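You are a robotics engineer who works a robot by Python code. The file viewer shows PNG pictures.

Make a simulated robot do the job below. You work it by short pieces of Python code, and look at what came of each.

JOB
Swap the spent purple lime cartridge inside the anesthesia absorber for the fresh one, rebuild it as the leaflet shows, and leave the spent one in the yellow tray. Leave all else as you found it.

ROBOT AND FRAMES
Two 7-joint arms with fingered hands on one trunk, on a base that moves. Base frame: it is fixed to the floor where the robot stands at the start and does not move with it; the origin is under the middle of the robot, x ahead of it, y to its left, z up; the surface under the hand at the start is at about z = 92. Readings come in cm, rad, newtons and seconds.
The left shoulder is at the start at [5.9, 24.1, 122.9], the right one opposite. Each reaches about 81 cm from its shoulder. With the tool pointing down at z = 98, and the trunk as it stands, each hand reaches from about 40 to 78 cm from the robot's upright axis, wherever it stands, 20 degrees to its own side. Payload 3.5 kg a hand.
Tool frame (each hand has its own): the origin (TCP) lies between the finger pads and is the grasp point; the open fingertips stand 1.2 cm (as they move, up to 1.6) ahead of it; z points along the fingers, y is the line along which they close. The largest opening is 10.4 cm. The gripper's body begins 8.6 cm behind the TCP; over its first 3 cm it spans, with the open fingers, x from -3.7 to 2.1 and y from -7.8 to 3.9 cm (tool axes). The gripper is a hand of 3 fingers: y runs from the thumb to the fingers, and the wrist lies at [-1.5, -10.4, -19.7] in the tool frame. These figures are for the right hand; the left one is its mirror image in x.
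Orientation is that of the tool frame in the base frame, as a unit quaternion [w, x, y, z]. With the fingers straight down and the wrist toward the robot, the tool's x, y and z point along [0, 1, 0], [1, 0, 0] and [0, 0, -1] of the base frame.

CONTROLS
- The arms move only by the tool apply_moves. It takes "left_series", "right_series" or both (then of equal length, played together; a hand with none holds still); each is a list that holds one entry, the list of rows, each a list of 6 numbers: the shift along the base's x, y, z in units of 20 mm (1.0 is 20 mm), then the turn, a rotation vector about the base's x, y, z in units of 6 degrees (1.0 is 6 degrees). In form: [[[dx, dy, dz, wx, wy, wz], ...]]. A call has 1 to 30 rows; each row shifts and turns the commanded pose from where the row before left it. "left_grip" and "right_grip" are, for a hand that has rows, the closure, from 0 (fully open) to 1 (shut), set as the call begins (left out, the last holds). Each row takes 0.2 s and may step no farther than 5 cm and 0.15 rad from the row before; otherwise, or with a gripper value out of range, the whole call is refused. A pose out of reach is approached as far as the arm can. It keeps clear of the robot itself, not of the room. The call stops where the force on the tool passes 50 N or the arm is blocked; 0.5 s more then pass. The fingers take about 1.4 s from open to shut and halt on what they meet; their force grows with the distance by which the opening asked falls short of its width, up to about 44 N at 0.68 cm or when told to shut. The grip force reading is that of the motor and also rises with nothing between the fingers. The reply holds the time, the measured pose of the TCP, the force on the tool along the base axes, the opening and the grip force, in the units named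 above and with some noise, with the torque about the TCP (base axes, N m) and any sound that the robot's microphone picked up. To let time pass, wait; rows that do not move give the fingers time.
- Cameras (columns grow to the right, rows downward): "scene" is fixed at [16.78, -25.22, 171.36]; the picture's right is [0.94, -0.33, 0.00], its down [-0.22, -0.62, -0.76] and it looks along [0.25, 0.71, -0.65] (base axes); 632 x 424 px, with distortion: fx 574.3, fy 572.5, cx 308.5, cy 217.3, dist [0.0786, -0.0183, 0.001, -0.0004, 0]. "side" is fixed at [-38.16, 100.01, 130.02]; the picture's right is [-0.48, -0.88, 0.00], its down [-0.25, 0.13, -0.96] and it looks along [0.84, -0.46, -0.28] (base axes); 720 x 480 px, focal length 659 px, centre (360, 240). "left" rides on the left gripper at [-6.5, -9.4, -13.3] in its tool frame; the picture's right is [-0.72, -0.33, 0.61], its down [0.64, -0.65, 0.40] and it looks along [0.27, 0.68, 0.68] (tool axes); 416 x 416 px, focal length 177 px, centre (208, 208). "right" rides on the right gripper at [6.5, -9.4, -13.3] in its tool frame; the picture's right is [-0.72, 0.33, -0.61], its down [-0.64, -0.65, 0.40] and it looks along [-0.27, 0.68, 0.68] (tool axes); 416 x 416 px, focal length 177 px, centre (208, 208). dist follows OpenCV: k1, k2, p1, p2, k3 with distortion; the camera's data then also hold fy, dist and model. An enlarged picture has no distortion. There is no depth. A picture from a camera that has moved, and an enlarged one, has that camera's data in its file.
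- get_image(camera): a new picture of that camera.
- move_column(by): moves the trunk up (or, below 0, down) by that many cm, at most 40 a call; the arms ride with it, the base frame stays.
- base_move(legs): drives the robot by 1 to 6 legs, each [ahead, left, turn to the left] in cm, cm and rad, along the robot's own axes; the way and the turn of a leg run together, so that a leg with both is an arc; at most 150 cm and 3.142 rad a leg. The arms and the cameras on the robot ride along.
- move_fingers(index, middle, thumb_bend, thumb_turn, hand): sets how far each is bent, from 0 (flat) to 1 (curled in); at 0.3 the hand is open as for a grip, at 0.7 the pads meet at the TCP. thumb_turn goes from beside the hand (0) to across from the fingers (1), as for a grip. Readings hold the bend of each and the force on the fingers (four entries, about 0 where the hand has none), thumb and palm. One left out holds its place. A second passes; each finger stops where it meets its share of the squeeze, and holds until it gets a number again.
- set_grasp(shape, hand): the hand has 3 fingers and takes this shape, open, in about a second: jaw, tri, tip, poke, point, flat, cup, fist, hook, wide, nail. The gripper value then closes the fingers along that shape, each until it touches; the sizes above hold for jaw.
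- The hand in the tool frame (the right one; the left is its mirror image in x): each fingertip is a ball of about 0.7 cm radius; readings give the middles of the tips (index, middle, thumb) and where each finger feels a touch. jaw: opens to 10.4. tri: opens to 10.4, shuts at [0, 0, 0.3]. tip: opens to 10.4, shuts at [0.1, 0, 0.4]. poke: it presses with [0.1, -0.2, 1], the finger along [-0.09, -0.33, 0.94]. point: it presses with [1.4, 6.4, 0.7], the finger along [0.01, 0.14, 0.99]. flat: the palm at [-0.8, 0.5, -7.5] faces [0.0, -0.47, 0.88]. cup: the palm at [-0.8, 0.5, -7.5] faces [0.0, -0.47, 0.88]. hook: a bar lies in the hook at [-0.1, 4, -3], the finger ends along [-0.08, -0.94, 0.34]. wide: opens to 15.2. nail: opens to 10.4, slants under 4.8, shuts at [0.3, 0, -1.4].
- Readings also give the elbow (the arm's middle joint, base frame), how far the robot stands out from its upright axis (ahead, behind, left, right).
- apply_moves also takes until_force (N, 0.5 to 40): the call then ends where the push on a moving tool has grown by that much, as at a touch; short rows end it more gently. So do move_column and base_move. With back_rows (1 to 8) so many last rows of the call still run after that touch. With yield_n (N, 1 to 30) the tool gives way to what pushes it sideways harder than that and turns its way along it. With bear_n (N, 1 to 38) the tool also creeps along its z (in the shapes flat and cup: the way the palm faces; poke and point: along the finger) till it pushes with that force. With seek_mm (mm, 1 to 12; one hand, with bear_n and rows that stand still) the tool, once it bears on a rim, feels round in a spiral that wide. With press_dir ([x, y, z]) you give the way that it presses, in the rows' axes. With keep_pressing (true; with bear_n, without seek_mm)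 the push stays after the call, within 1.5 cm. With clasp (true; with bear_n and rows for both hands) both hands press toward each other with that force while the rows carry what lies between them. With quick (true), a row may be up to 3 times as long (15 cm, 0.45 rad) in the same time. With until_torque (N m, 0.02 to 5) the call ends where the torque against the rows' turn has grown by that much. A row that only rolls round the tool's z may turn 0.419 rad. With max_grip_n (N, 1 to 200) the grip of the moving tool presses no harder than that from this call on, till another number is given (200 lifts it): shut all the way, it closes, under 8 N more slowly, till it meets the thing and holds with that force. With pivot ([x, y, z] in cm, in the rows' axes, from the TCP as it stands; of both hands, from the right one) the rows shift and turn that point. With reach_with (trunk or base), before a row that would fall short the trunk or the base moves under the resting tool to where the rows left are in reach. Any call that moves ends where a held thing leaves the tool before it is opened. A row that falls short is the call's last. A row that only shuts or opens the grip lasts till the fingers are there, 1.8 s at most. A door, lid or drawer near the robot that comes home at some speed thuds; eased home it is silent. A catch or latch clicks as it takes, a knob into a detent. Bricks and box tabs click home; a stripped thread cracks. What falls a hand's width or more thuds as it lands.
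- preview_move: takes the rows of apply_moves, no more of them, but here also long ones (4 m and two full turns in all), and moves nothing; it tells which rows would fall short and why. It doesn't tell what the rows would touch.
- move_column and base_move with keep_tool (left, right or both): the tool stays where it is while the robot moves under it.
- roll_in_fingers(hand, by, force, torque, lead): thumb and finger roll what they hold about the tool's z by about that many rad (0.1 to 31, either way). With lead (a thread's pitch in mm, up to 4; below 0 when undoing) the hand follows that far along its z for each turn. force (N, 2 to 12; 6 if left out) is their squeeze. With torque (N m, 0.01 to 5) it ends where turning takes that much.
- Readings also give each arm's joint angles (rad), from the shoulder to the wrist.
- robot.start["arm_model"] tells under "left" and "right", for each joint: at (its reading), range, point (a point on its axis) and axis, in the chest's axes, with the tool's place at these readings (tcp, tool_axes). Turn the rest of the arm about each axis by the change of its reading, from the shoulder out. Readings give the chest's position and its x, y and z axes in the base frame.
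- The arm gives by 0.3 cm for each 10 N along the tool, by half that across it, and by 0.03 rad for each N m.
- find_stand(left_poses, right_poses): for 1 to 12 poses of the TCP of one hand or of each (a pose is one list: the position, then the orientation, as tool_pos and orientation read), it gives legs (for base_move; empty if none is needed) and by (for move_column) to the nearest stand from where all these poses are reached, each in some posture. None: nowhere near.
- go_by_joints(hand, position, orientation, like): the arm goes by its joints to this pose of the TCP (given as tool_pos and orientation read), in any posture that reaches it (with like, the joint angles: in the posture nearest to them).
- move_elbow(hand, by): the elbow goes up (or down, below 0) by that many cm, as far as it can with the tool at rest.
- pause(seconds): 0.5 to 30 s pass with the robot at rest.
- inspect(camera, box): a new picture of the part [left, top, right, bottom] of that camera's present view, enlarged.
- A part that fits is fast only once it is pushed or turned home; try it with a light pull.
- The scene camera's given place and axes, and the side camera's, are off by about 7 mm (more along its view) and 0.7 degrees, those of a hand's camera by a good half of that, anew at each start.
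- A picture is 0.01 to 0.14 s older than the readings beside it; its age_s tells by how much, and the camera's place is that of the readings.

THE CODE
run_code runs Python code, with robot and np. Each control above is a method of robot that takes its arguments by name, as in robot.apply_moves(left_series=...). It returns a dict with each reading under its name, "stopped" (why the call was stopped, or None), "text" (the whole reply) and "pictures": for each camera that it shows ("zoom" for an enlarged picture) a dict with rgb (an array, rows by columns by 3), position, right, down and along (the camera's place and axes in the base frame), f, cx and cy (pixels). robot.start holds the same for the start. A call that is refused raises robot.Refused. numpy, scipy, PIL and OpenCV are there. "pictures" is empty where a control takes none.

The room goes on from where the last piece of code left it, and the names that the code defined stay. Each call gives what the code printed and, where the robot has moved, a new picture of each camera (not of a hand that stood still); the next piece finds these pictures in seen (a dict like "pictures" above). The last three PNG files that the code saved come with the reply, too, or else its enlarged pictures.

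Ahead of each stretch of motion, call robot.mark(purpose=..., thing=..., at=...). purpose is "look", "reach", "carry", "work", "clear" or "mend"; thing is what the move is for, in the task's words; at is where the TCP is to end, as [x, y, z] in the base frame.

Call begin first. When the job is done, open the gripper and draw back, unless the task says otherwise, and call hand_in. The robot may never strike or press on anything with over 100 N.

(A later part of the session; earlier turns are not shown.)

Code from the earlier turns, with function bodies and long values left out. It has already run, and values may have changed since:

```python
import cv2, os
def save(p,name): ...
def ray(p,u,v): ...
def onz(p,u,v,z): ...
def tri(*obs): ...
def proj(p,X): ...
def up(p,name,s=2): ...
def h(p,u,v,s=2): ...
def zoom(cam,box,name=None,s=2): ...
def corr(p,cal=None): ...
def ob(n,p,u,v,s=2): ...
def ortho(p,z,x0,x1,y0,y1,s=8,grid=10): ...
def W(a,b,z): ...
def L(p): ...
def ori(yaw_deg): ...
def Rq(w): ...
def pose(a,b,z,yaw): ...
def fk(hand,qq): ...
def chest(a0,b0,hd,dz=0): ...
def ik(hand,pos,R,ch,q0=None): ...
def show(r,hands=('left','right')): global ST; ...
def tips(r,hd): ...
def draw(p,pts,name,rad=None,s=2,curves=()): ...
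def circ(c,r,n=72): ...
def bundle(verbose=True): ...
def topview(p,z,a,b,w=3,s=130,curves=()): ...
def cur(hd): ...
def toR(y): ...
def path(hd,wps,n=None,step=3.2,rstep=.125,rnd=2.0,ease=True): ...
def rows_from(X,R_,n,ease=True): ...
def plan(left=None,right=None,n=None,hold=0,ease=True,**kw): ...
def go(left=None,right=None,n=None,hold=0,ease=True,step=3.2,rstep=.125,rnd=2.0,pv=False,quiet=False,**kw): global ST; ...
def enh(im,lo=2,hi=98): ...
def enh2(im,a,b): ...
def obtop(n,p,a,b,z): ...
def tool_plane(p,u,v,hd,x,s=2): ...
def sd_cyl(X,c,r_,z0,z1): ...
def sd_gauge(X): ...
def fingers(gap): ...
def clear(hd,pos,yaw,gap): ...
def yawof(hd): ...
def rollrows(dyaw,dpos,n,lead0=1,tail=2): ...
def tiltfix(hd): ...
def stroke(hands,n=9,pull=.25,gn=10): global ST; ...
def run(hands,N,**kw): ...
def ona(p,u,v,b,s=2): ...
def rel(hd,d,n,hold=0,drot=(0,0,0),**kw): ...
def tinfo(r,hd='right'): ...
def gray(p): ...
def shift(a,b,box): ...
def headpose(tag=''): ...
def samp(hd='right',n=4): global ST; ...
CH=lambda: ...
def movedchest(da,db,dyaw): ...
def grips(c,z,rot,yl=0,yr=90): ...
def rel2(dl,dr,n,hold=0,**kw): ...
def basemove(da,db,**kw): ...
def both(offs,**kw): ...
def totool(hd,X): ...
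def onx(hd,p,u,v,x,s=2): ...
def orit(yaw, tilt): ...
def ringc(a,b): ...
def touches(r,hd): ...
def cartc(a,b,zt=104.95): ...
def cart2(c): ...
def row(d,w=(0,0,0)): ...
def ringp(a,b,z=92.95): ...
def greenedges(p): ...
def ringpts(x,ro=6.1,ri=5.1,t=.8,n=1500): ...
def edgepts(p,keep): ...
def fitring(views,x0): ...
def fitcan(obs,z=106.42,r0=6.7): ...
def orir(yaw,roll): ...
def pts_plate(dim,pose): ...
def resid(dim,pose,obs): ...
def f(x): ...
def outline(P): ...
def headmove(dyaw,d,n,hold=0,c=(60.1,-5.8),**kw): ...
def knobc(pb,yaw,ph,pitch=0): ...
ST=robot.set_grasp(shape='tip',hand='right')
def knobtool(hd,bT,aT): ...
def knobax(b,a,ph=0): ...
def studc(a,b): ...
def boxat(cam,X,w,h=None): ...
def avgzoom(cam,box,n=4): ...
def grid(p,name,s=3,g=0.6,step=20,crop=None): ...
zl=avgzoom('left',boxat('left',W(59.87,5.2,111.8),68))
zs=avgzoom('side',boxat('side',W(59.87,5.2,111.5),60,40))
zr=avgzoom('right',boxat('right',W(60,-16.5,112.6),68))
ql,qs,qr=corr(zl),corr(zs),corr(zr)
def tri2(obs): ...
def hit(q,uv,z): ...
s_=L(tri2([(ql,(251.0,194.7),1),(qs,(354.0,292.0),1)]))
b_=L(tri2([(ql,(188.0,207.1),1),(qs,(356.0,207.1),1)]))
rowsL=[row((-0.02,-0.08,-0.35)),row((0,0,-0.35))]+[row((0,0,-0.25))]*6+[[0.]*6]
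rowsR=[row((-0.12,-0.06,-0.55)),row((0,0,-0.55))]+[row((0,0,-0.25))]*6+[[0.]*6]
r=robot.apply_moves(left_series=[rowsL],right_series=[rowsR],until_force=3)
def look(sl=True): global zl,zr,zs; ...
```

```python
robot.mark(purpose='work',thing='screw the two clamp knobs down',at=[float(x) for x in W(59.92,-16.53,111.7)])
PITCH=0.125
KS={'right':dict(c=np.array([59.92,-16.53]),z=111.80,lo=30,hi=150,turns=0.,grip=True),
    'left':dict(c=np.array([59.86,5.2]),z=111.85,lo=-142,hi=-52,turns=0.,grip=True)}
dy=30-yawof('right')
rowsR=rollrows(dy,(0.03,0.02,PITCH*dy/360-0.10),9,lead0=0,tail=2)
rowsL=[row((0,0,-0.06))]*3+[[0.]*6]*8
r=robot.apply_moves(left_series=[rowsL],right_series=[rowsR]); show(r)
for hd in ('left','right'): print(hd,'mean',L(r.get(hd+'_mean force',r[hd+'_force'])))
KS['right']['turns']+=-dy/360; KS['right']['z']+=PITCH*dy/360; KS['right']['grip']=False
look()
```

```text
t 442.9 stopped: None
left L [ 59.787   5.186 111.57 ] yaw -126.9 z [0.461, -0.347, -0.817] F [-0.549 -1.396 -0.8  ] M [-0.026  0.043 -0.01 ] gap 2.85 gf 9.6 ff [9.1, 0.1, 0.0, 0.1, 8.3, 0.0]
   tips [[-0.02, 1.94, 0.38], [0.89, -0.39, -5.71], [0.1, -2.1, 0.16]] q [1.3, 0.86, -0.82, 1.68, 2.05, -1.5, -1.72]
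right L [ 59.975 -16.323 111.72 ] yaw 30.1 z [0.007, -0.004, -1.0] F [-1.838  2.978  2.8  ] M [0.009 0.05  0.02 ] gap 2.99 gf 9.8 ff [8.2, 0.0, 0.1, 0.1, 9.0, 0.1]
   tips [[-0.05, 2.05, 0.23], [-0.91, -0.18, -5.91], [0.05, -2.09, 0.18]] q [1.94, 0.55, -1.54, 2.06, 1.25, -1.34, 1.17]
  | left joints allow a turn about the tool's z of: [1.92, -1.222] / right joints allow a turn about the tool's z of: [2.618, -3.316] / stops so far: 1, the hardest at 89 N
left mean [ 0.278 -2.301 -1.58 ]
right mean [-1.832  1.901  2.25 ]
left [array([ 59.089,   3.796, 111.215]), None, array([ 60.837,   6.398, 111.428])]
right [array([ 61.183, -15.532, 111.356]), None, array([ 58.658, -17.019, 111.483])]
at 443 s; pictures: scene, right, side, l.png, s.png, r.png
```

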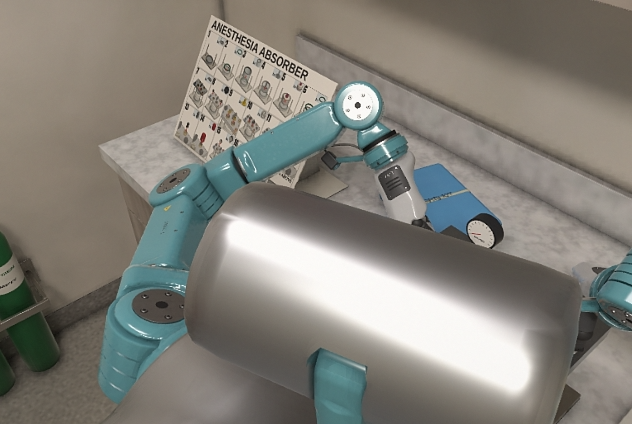

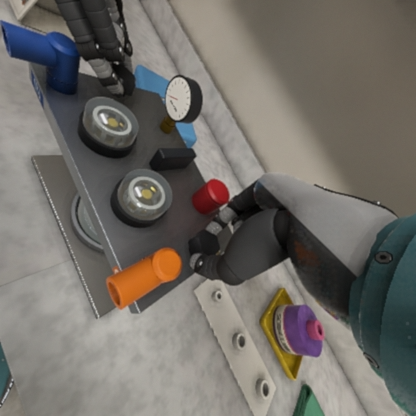

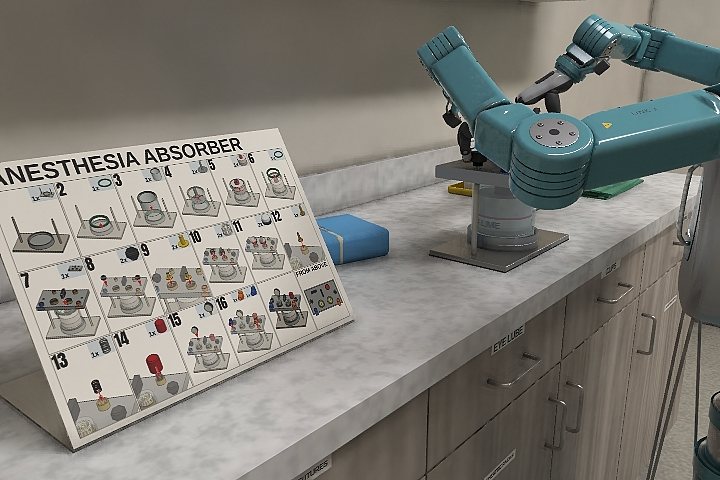

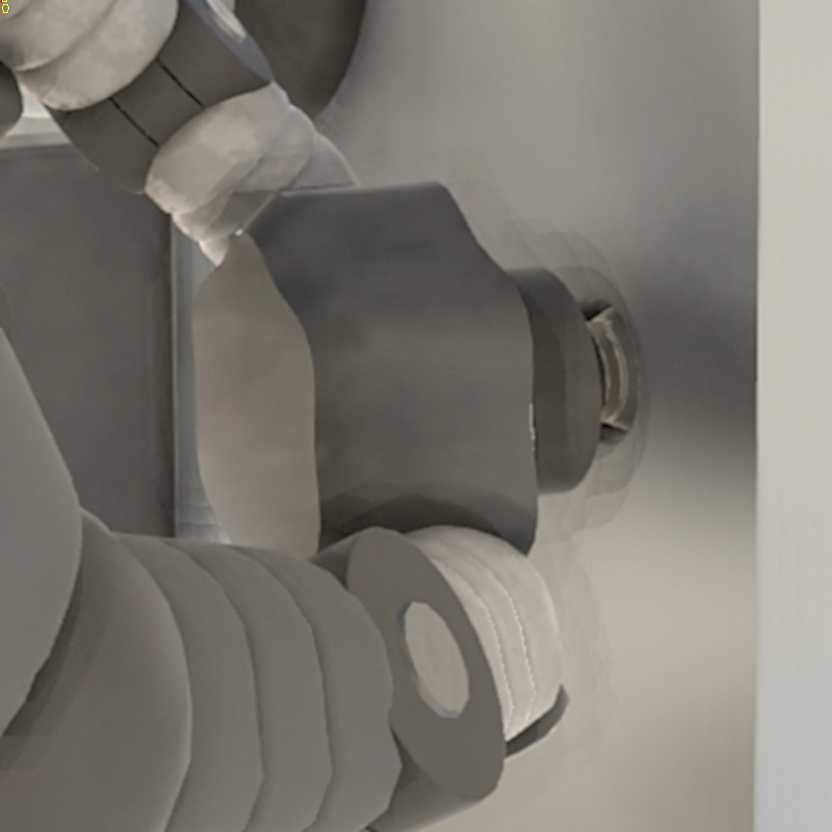

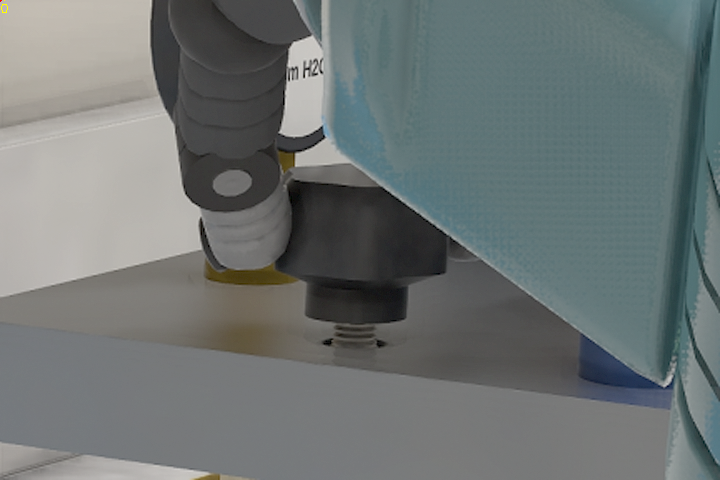

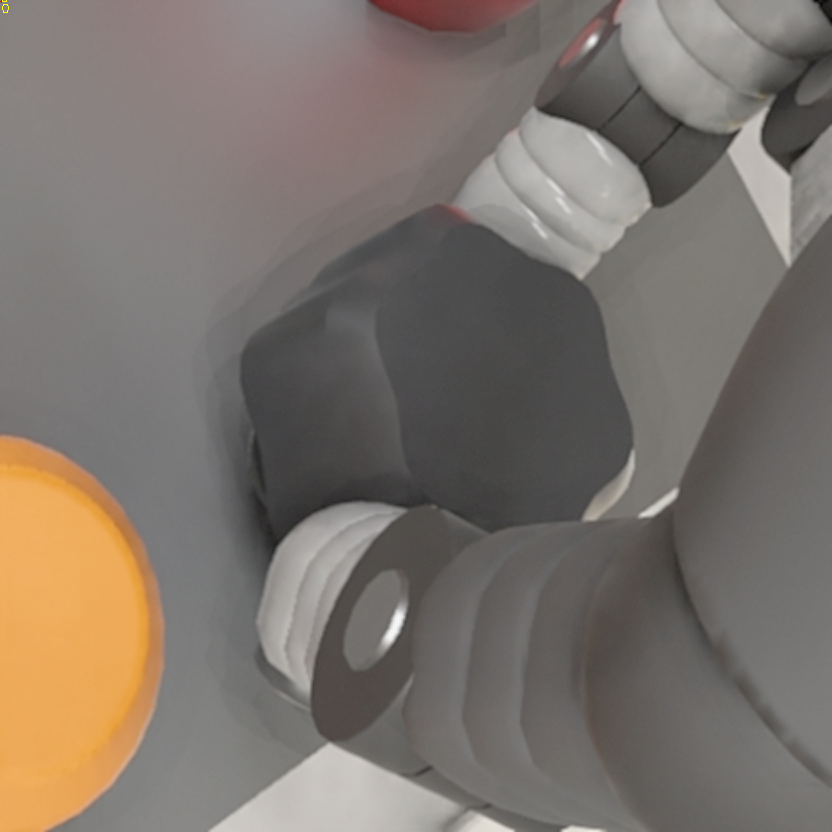

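```python
pL,RL=cur('left'); RT=ori(-52)
w=np.ones(9); w[0]=w[-1]=.5; w/=w.sum()
n=12; w2=np.ones(n); w2[0]=w2[-1]=.5; w2/=w2.sum()
rv=(RT*RL.inv()).as_rotvec(); print(np.degrees(np.linalg.norm(rv)), np.linalg.norm(rv)*w2.max())
d=np.array([59.86,5.2,111.8])-pL
rowsL=[[0.]*6]*2+[[float(x) for x in np.concatenate([W(*d)*k/2,np.degrees(rv)*k/6])] for k in w2]
rowsR=rollrows(150-yawof('right'),(0,0,0.08),9,lead0=2,tail=3)
print(robot.preview_move(left_series=[rowsL],right_series=[rowsR])['text'])
r=robot.apply_moves(left_series=[rowsL],right_series=[rowsR],left_grip=.62,right_grip=.62); show(r)
KS['right']['grip']=True
look()
```

```text
81.63895872763216 0.12953351160881288
every row is in reach
left fingertips at the last pose, as now bent (base frame): [[55.5, 25.7, 111.4], [54.0, 27.6, 117.6], [52.0, 27.9, 111.6]]
right fingertips at the last pose, as now bent (base frame): [[59.9, 6.9, 111.5], [62.1, 7.4, 117.7], [63.9, 6.2, 111.6]]
t 447.0 stopped: None
left L [ 59.834   5.113 111.85 ] yaw -52.1 z [-0.004, -0.001, -1.0] F [ 1.06  -0.309 -0.3  ] M [0.026 0.011 0.01 ] gap 3.95 gf 0.0 ff [0.0, 0.0, 0.0, 0.0, 0.0, 0.0]
   tips [[0.0, 2.6, 0.44], [0.92, -0.39, -4.71], [0.01, -2.81, 0.36]] q [1.49, 0.89, -1.02, 1.88, 1.62, -1.34, -0.07]
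right L [ 59.869 -16.539 111.91 ] yaw 149.8 z [0.002, 0.005, -1.0] F [ 0.203  0.243 -0.9  ] M [-0.015  0.017  0.   ] gap 4.1 gf 0.0 ff [0.0, 0.1, 0.0, 0.0, 0.1, 0.0]
   tips [[0.06, 2.73, 0.34], [-0.86, -0.36, -4.69], [-0.02, -2.78, 0.31]] q [1.71, 0.25, -1.3, 1.17, 2.15, -1.78, -1.43]
  | left joints allow a turn about the tool's z of: [2.618, -3.316] / right joints allow a turn about the tool's z of: [4.712, -1.396] / stops so far: 1, the hardest at 89 N
left [None, None, None]
right [None, None, None]
at 447 s; pictures: scene, right, left, side, l.png, s.png, r.png
```

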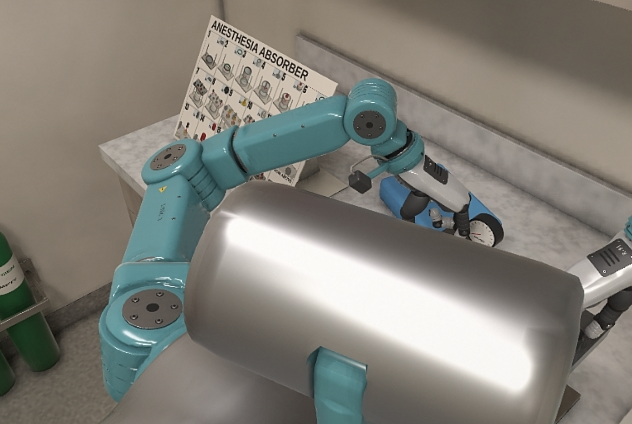

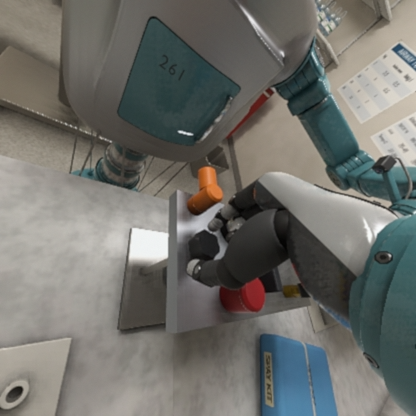

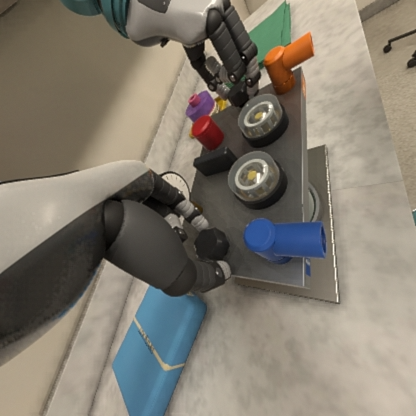

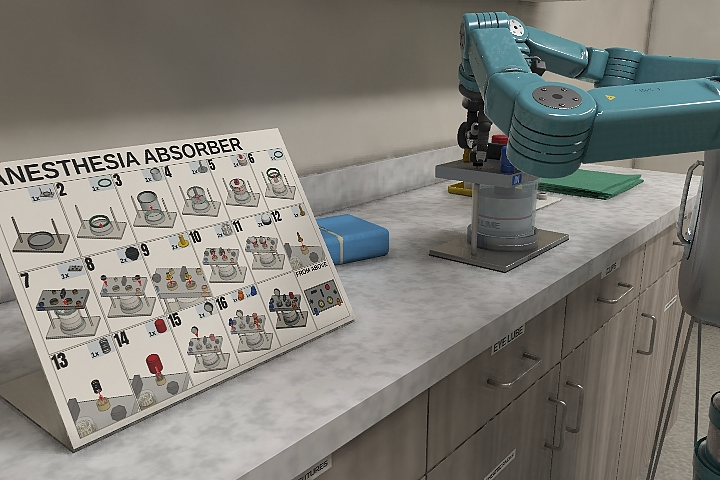

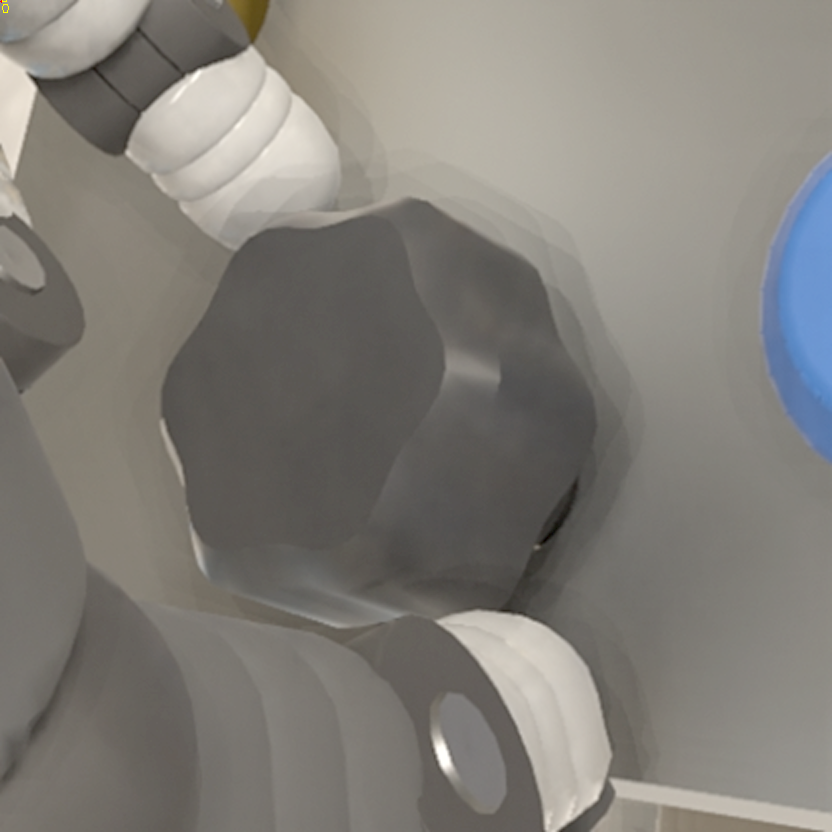

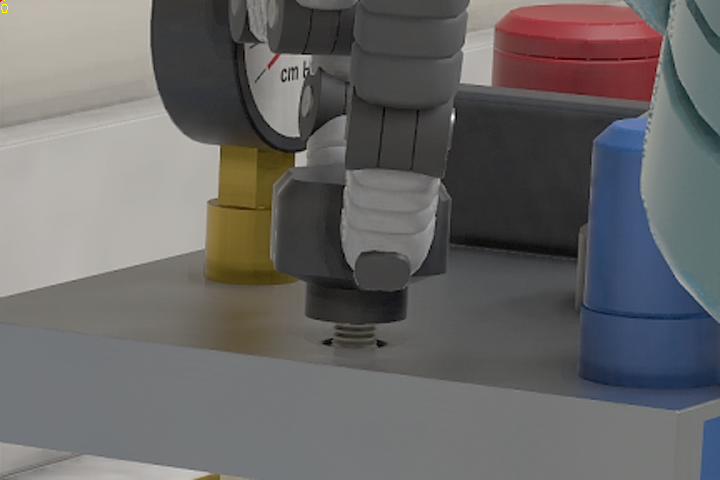

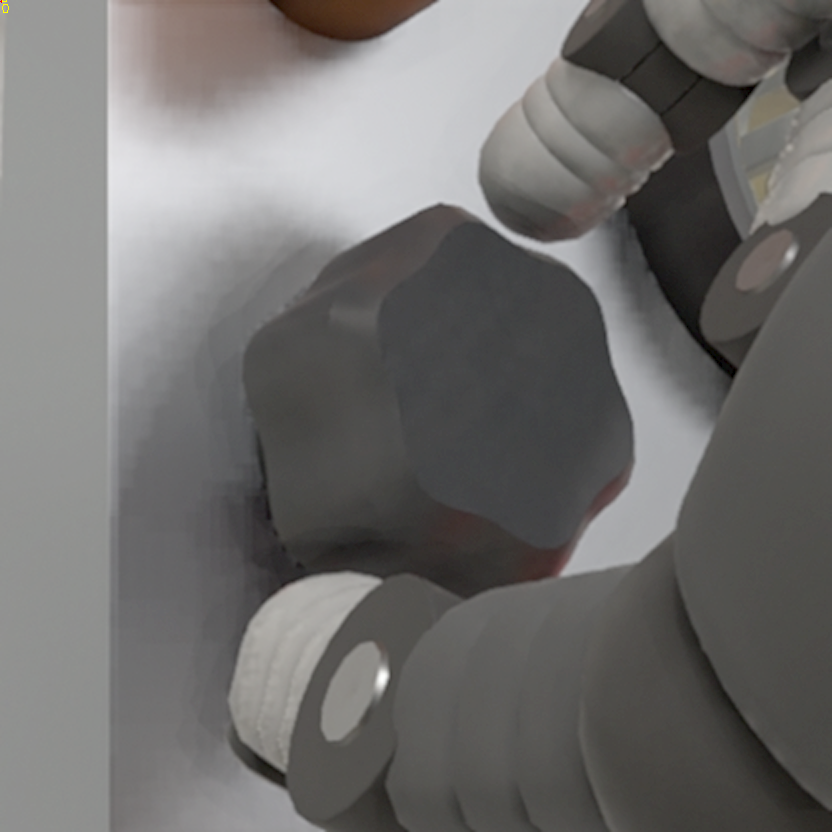

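```python
KS['left']['z']=111.76; KS['right']['z']=111.76
def sstroke(hands,n=9,push=.12,gn=10,**ex):
    global ST
    kw={}; upd={}
    for hd in hands:
        k=KS[hd]; p=L(ST[hd+'_tool_pos']); y=yawof(hd); d=np.array([*k['c'],k['z']])-p
        if k['grip']:
            dy=k['lo']-y; dz=PITCH*dy/360
            rows=rollrows(dy,(0,0,dz-push),n,lead0=2); rows[0]=[float(x) for x in np.concatenate([W(*d)*.7/2,tiltfix(hd)*.6])]
            kw[hd+'_series']=[rows]; kw[hd+'_grip']=1
            upd[hd]=(y,dz)
        else:
            kw[hd+'_series']=[rollrows(k['hi']-y,(0,0,push),n,lead0=1,tail=0)]; kw[hd+'_grip']=.62
    m=max(len(v[0]) for kk,v in kw.items() if kk.endswith('series'))
    for kk,v in kw.items():
        if kk.endswith('series'): v[0]+= [[0.]*6]*(m-len(v[0]))
    r=robot.apply_moves(max_grip_n=gn,**kw,**ex)
    ST=r
    for hd in hands:
        k=KS[hd]; p=L(r[hd+'_tool_pos']); F=L(r.get(hd+'_mean force',r[hd+'_force']))
        if hd in upd:
            dt=(upd[hd][0]-yawof(hd))/360; k['turns']+=dt; k['z']-=PITCH*dt; k['Fz']=F[2]; k['Mz']=r[hd+'_moment'][2]
        print(hd,'turn' if k['grip'] else 'back','n=%.2f'%k['turns'],p,'zt %.2f'%k['z'],'yaw %.1f'%yawof(hd),'Fm',F,'Mz %.2f'%r[hd+'_moment'][2],'gap',r[hd+'_finger_gap'],'gf',r[hd+'_grip_force'],'t',r['clock'],r['stopped'] or '')
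        k['grip']=not k['grip']
    ex=[l for l in r['text'].split('\n') if not l.startswith(('left','right','clock','trunk travel','robot x','stands out','chest ','stops so far'))]
    if ex: print('  |',ex)
    return r,upd
for i in range(6):
    r,upd=sstroke(('left','right'))
    if r['stopped'] or any(abs(KS[hd]['Mz'])>.06 for hd in upd): print('check'); break
look()
```

```text
left turn n=0.25 [ 59.828   5.288 111.62 ] zt 111.73 yaw -142.2 Fm [2.142 0.802 0.01 ] Mz 0.03 gap 2.77 gf 10.1 t 449.6 
right turn n=0.66 [ 59.916 -16.418 111.69 ] zt 111.72 yaw 30.3 Fm [-0.982 -0.366  2.48 ] Mz 0.06 gap 2.69 gf 9.5 t 449.6 
left back n=0.25 [ 59.848   5.258 111.6  ] zt 111.73 yaw -51.7 Fm [-0.389 -0.17  -0.2  ] Mz -0.01 gap 4.02 gf 0.1 t 452.9 
right back n=0.66 [ 59.942 -16.46  111.73 ] zt 111.72 yaw 150.0 Fm [0.648 0.283 0.2  ] Mz -0.06 gap 3.91 gf 0.0 t 452.9 
left turn n=0.50 [ 59.784   5.176 111.62 ] zt 111.70 yaw -142.3 Fm [0.008 1.469 2.62 ] Mz 0.03 gap 2.77 gf 9.6 t 455.7 
right turn n=1.00 [ 59.924 -16.453 111.5  ] zt 111.68 yaw 29.9 Fm [-1.244  1.101  0.08 ] Mz 0.02 gap 2.83 gf 10.0 t 455.7 
left back n=0.50 [ 59.858   5.201 111.84 ] zt 111.70 yaw -51.9 Fm [-0.253 -1.19  -0.5  ] Mz 0.01 gap 4.03 gf 0.0 t 459.0 
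right back n=1.00 [ 59.927 -16.444 111.52 ] zt 111.68 yaw 150.4 Fm [ 0.136 -1.021 -0.4  ] Mz 0.02 gap 4.05 gf 0.1 t 459.0 
left turn n=0.75 [ 59.815   5.282 111.51 ] zt 111.67 yaw -141.9 Fm [1.399 0.471 3.46 ] Mz 0.06 gap 2.8 gf 9.8 t 462.0 
right turn n=1.33 [ 60.    -16.397 111.41 ] zt 111.63 yaw 29.9 Fm [0.926 3.697 0.66 ] Mz 0.03 gap 2.72 gf 10.3 t 462.0 
left back n=0.75 [ 59.794   5.065 111.53 ] zt 111.67 yaw -51.9 Fm [0.293 0.745 1.6  ] Mz 0.00 gap 4.09 gf 0.0 t 465.4 
right back n=1.33 [ 59.817 -16.615 111.77 ] zt 111.63 yaw 150.0 Fm [-0.106 -0.818 -0.1  ] Mz -0.04 gap 3.94 gf 0.0 t 465.4 
left [None, None, None]
right [None, None, None]
at 465 s; pictures: scene, left, side, l.png, s.png, r.png
```

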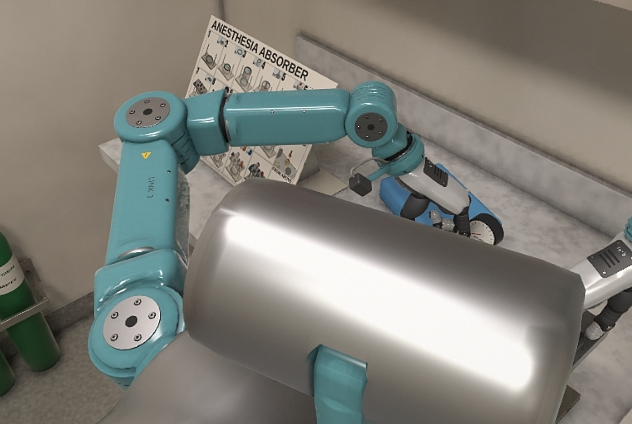

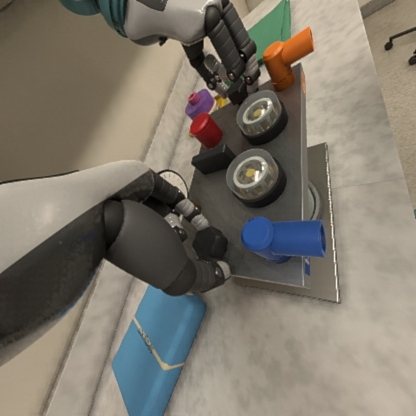

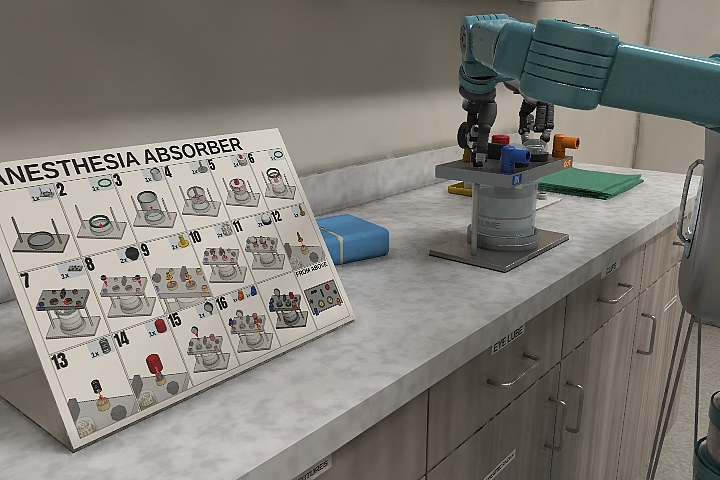

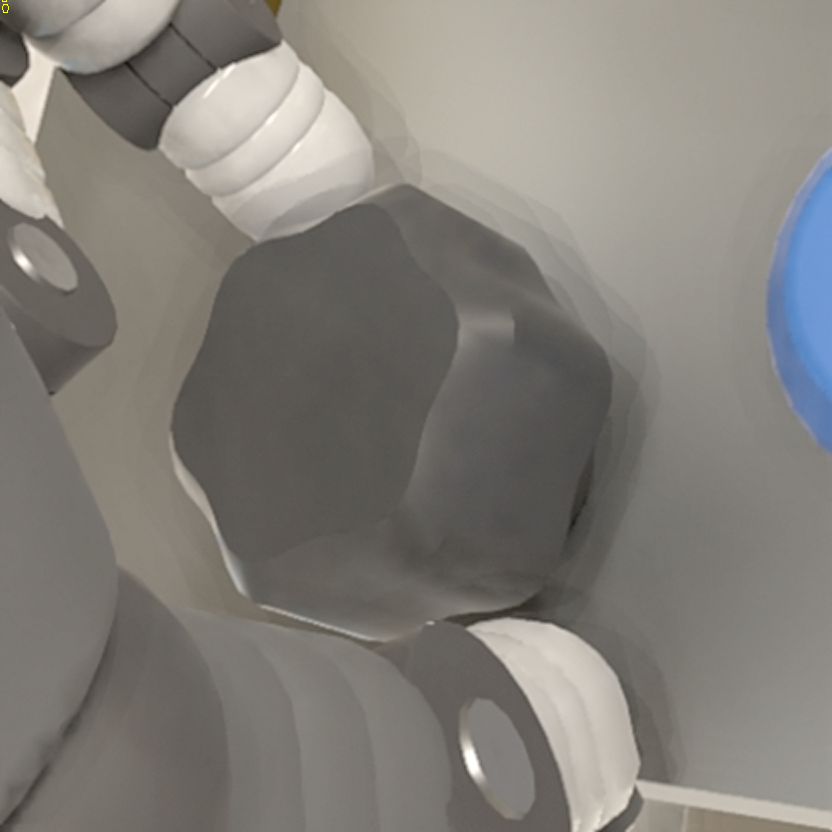

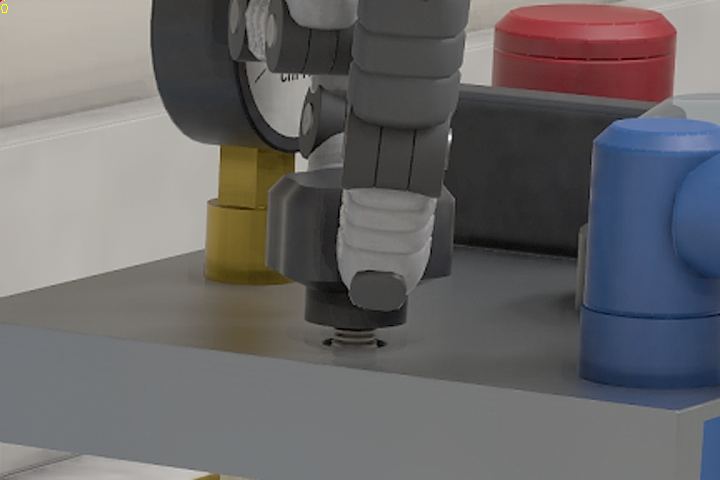

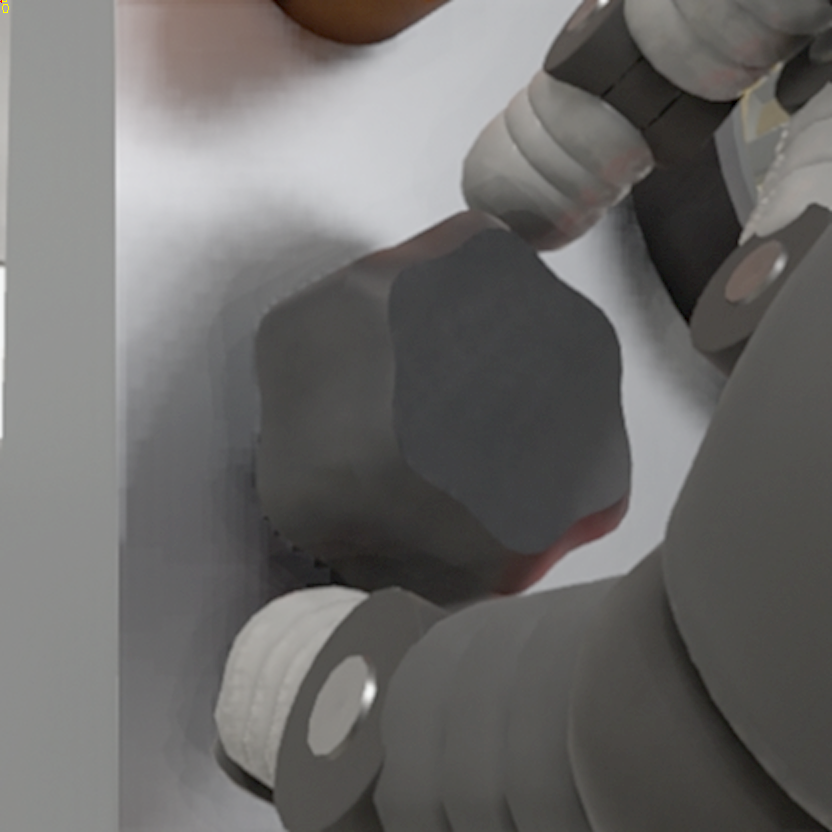

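```python
for i in range(12):
    r,upd=sstroke(('left','right'),push=.08)
    if r['stopped'] or any(abs(KS[hd]['Mz'])>.085 for hd in upd): print('check'); break
print(L(ST['left_elbow']),L(ST['right_elbow']))
look()
```

```text
left turn n=1.00 [ 59.99    5.374 111.48 ] zt 111.63 yaw -142.3 Fm [ 4.366 -0.566  0.41 ] Mz 0.03 gap 2.8 gf 9.8 t 468.2 
right turn n=1.67 [ 60.174 -16.336 111.33 ] zt 111.59 yaw 30.0 Fm [-1.398  1.774  0.32 ] Mz 0.03 gap 2.65 gf 6.3 t 468.2 
left back n=1.00 [ 59.992   5.352 111.67 ] zt 111.63 yaw -51.9 Fm [ 1.097 -0.216  0.1  ] Mz -0.01 gap 4.12 gf 0.1 t 471.6 
right back n=1.67 [ 60.14  -16.506 111.54 ] zt 111.59 yaw 150.0 Fm [0.389 0.17  0.   ] Mz 0.00 gap 3.77 gf 0.1 t 471.6 
left turn n=1.25 [ 59.834   5.221 111.47 ] zt 111.60 yaw -142.1 Fm [2.033 4.025 1.12 ] Mz 0.05 gap 2.91 gf 9.7 t 474.3 
right turn n=2.00 [ 59.944 -16.429 111.35 ] zt 111.55 yaw 30.0 Fm [ 2.144  0.973 -0.23 ] Mz 0.04 gap 2.68 gf 10.0 t 474.3 
left back n=1.25 [ 59.927   5.131 111.83 ] zt 111.60 yaw -52.2 Fm [ 0.931 -0.366 -0.1  ] Mz -0.01 gap 4.04 gf 0.2 t 478.6 
right back n=2.00 [ 59.821 -16.606 111.24 ] zt 111.55 yaw 150.0 Fm [ 0.279 -0.11   0.   ] Mz -0.01 gap 4.07 gf 0.1 t 478.6 
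left turn n=1.50 [ 59.788   5.379 111.44 ] zt 111.57 yaw -141.9 Fm [2.721 3.863 1.01 ] Mz 0.06 gap 2.8 gf 10.2 t 481.4 
right turn n=2.33 [ 60.046 -16.361 111.49 ] zt 111.51 yaw 30.0 Fm [-0.512  2.114 -0.19 ] Mz 0.04 gap 2.77 gf 10.3 t 481.4 
left back n=1.50 [ 59.737   5.195 111.42 ] zt 111.57 yaw -51.6 Fm [-0.017 -0.316  1.   ] Mz 0.00 gap 4.01 gf 0.1 t 485.1 
right back n=2.33 [ 60.045 -16.608 111.43 ] zt 111.51 yaw 150.1 Fm [0.462 0.356 0.3  ] Mz 0.01 gap 3.91 gf 0.1 t 485.1 
left turn n=1.76 [ 59.912   5.201 111.58 ] zt 111.54 yaw -142.3 Fm [ 1.073 -0.905 -0.15 ] Mz 0.04 gap 2.61 gf 10.5 t 488.0 
right turn n=2.67 [ 60.025 -16.332 111.39 ] zt 111.47 yaw 29.9 Fm [ 1.624 -0.735  0.01 ] Mz 0.02 gap 2.6 gf 9.9 t 488.0 
left back n=1.76 [ 59.814   5.143 111.69 ] zt 111.54 yaw -51.7 Fm [ 0.432 -0.814 -1.4  ] Mz 0.01 gap 3.95 gf 0.1 t 491.3 
right back n=2.67 [ 59.854 -16.522 111.5  ] zt 111.47 yaw 150.4 Fm [ 0.07   0.725 -0.1  ] Mz -0.01 gap 3.85 gf 0.2 t 491.3 
left turn n=2.01 [ 59.829   5.32  111.5  ] zt 111.51 yaw -142.3 Fm [ 0.331  1.664 -0.01 ] Mz 0.02 gap 2.68 gf 4.7 t 494.3 
right turn n=3.00 [ 60.05  -16.406 111.42 ] zt 111.43 yaw 29.9 Fm [ 0.241 -0.181  0.01 ] Mz 0.04 gap 2.66 gf 9.8 t 494.3 
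left back n=2.01 [ 59.798   5.267 111.49 ] zt 111.51 yaw -52.0 Fm [ 0.076 -0.352 -0.2  ] Mz 0.00 gap 3.82 gf 0.0 t 498.0 
right back n=3.00 [ 59.998 -16.428 111.45 ] zt 111.43 yaw 149.6 Fm [ 0.   0.  -1.1] Mz -0.02 gap 4.06 gf 0.2 t 498.0 
left turn n=2.26 [ 59.817   5.206 111.47 ] zt 111.48 yaw -141.9 Fm [ 1.3   -0.876 -0.19 ] Mz -0.01 gap 2.57 gf 10.0 t 500.6 
right turn n=3.33 [ 59.83  -16.363 111.27 ] zt 111.38 yaw 30.1 Fm [ 1.423  3.019 -0.26 ] Mz 0.04 gap 2.66 gf 10.2 t 500.6 
left back n=2.26 [ 59.813   5.305 111.5  ] zt 111.48 yaw -52.0 Fm [0.575 0.096 0.2  ] Mz -0.01 gap 3.7 gf 0.1 t 504.5 
right back n=3.33 [ 59.894 -16.474 111.39 ] zt 111.38 yaw 149.8 Fm [-0.276 -0.429 -0.9  ] Mz -0.01 gap 3.9 gf 0.0 t 504.5 
[ 33.078  32.151 128.46 ] [ 53.147 -42.316 126.86 ]
left [None, None, None]
right [None, None, None]
at 505 s; pictures: scene, left, side, l.png, s.png, r.png
```

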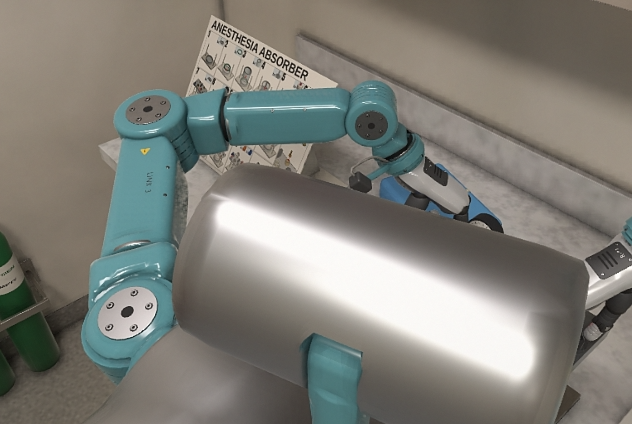

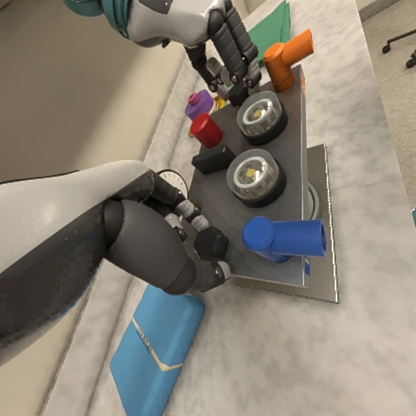

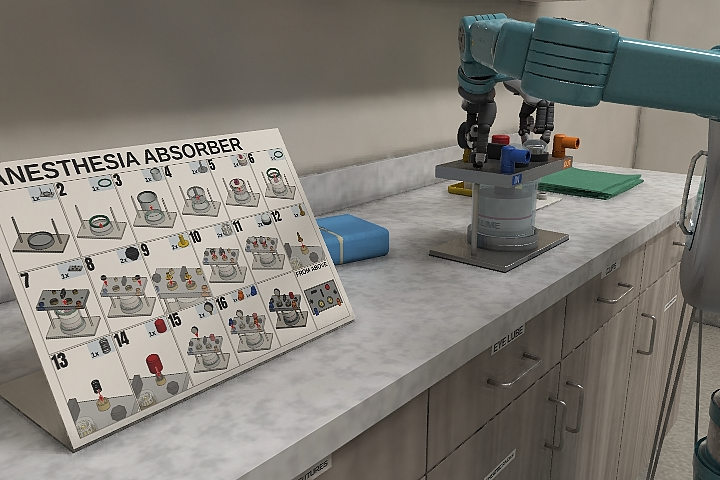

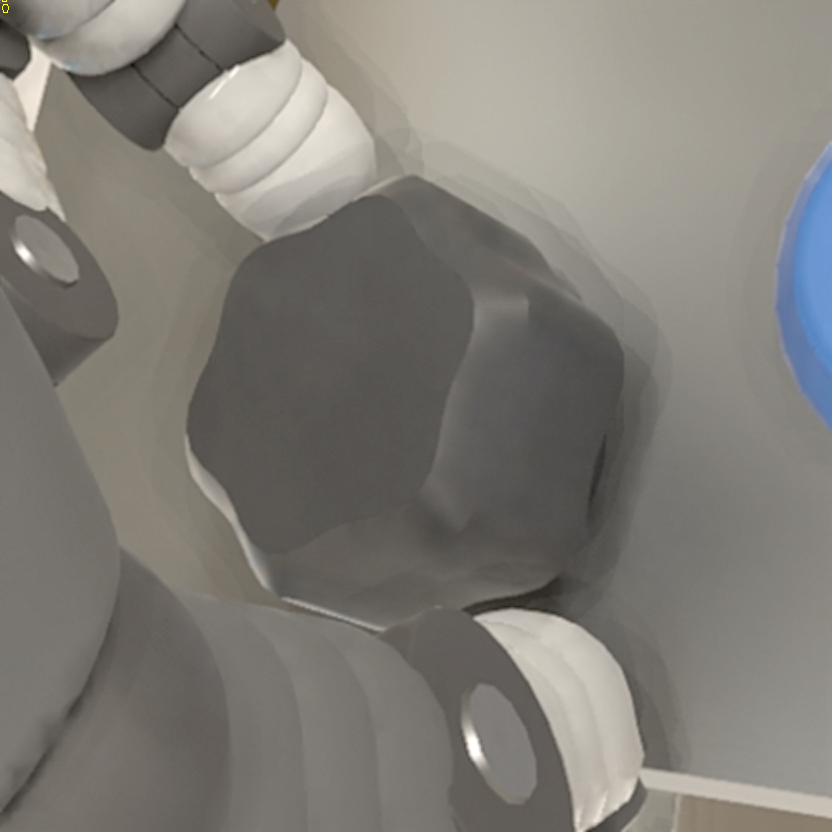

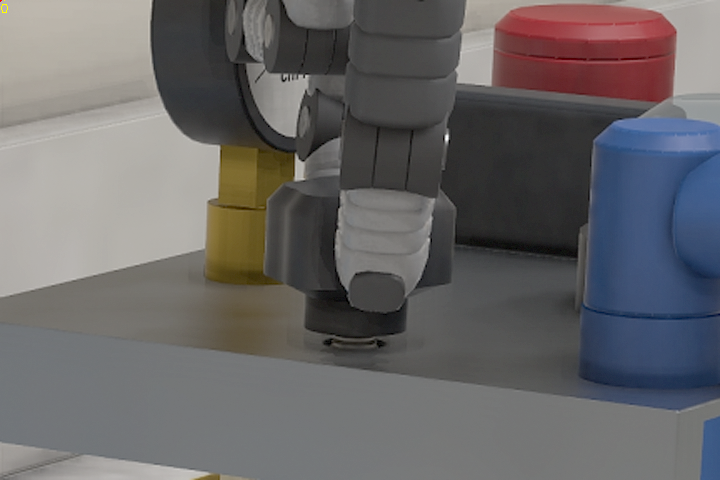

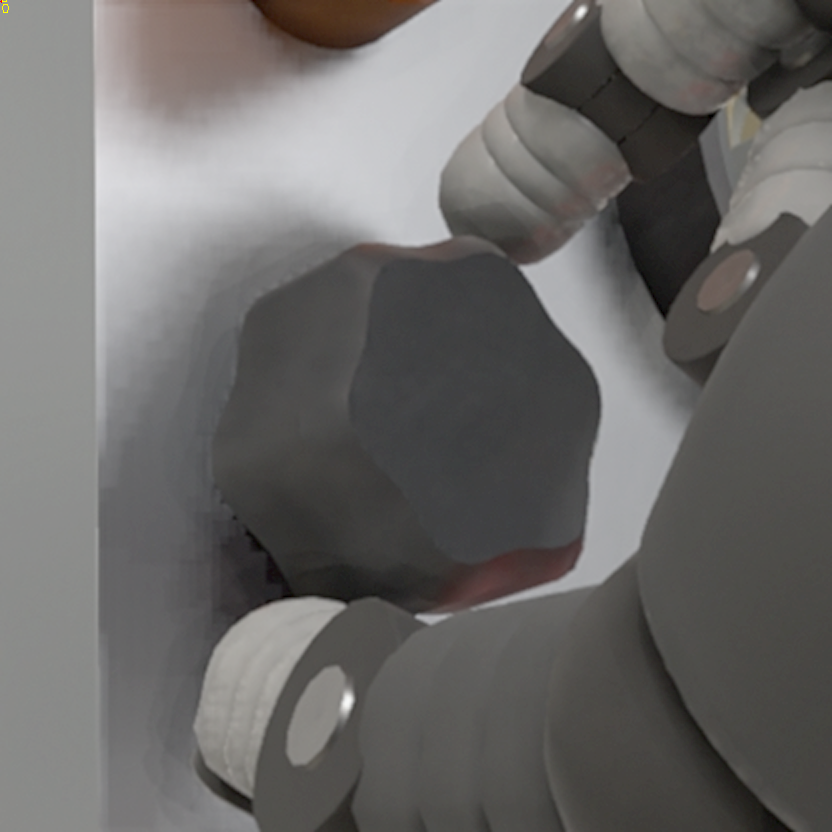

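```python
for i in range(8):
    turning=KS['right']['grip']
    r,upd=sstroke(('left','right'),push=.08,**({'until_torque':0.085} if turning else {}))
    if r['stopped'] or any(abs(KS[hd]['Mz'])>.085 for hd in upd): print('check'); break
look()
```

```text
left turn n=2.51 [ 59.834   5.113 111.27 ] zt 111.45 yaw -142.1 Fm [ 0.485 -2.404  0.11 ] Mz 0.03 gap 2.71 gf 10.1 t 507.6 
right turn n=3.67 [ 59.859 -16.535 111.19 ] zt 111.34 yaw 29.9 Fm [0.278 4.865 0.94 ] Mz 0.02 gap 2.78 gf 9.8 t 507.6 
left back n=2.51 [ 60.054   5.263 111.4  ] zt 111.45 yaw -51.6 Fm [-0.209  0.834  0.4  ] Mz -0.02 gap 3.93 gf 0.1 t 511.8 
right back n=3.67 [ 59.886 -16.632 111.14 ] zt 111.34 yaw 150.4 Fm [-0.336  0.239  0.   ] Mz 0.03 gap 3.83 gf 0.0 t 511.8 
left turn n=2.76 [ 59.819   5.184 111.24 ] zt 111.42 yaw -142.2 Fm [0.681 2.773 2.63 ] Mz 0.03 gap 2.71 gf 9.4 t 514.5 
right turn n=4.00 [ 59.953 -16.379 111.34 ] zt 111.30 yaw 29.8 Fm [1.517 1.811 0.14 ] Mz 0.03 gap 2.73 gf 9.9 t 514.5 
left back n=2.76 [ 59.828   5.18  111.55 ] zt 111.42 yaw -51.9 Fm [-0.662 -1.137  0.   ] Mz 0.02 gap 3.9 gf 0.1 t 517.9 
right back n=4.00 [ 59.909 -16.49  111.32 ] zt 111.30 yaw 150.2 Fm [-0.073 -0.186 -0.1  ] Mz 0.01 gap 4.06 gf 0.1 t 517.9 
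left turn n=2.77 [ 59.85    5.043 111.46 ] zt 111.41 yaw -57.7 Fm [-0.512 -1.303  0.8  ] Mz 0.00 gap 2.7 gf 10.3 t 519.2 stopped in row 5 (right hand): the torque grew by the amount asked; the commanded pose is now the measured one
right turn n=4.02 [ 60.028 -16.462 111.44 ] zt 111.30 yaw 142.2 Fm [-1.16   1.423  1.2  ] Mz -0.04 gap 2.71 gf 9.7 t 519.2 stopped in row 5 (right hand): the torque grew by the amount asked; the commanded pose is now the measured one
  | ['stopped in row 5 (right hand): the torque grew by the amount asked; the commanded pose is now the measured one']
check
left [array([ 60.718,   3.685, 111.077]), None, array([ 59.057,   6.351, 111.173])]
right [array([ 58.727, -15.582, 110.98 ]), None, array([ 61.208, -17.342, 111.119])]
at 519 s; pictures: scene, right, left, side, l.png, s.png, r.png
```

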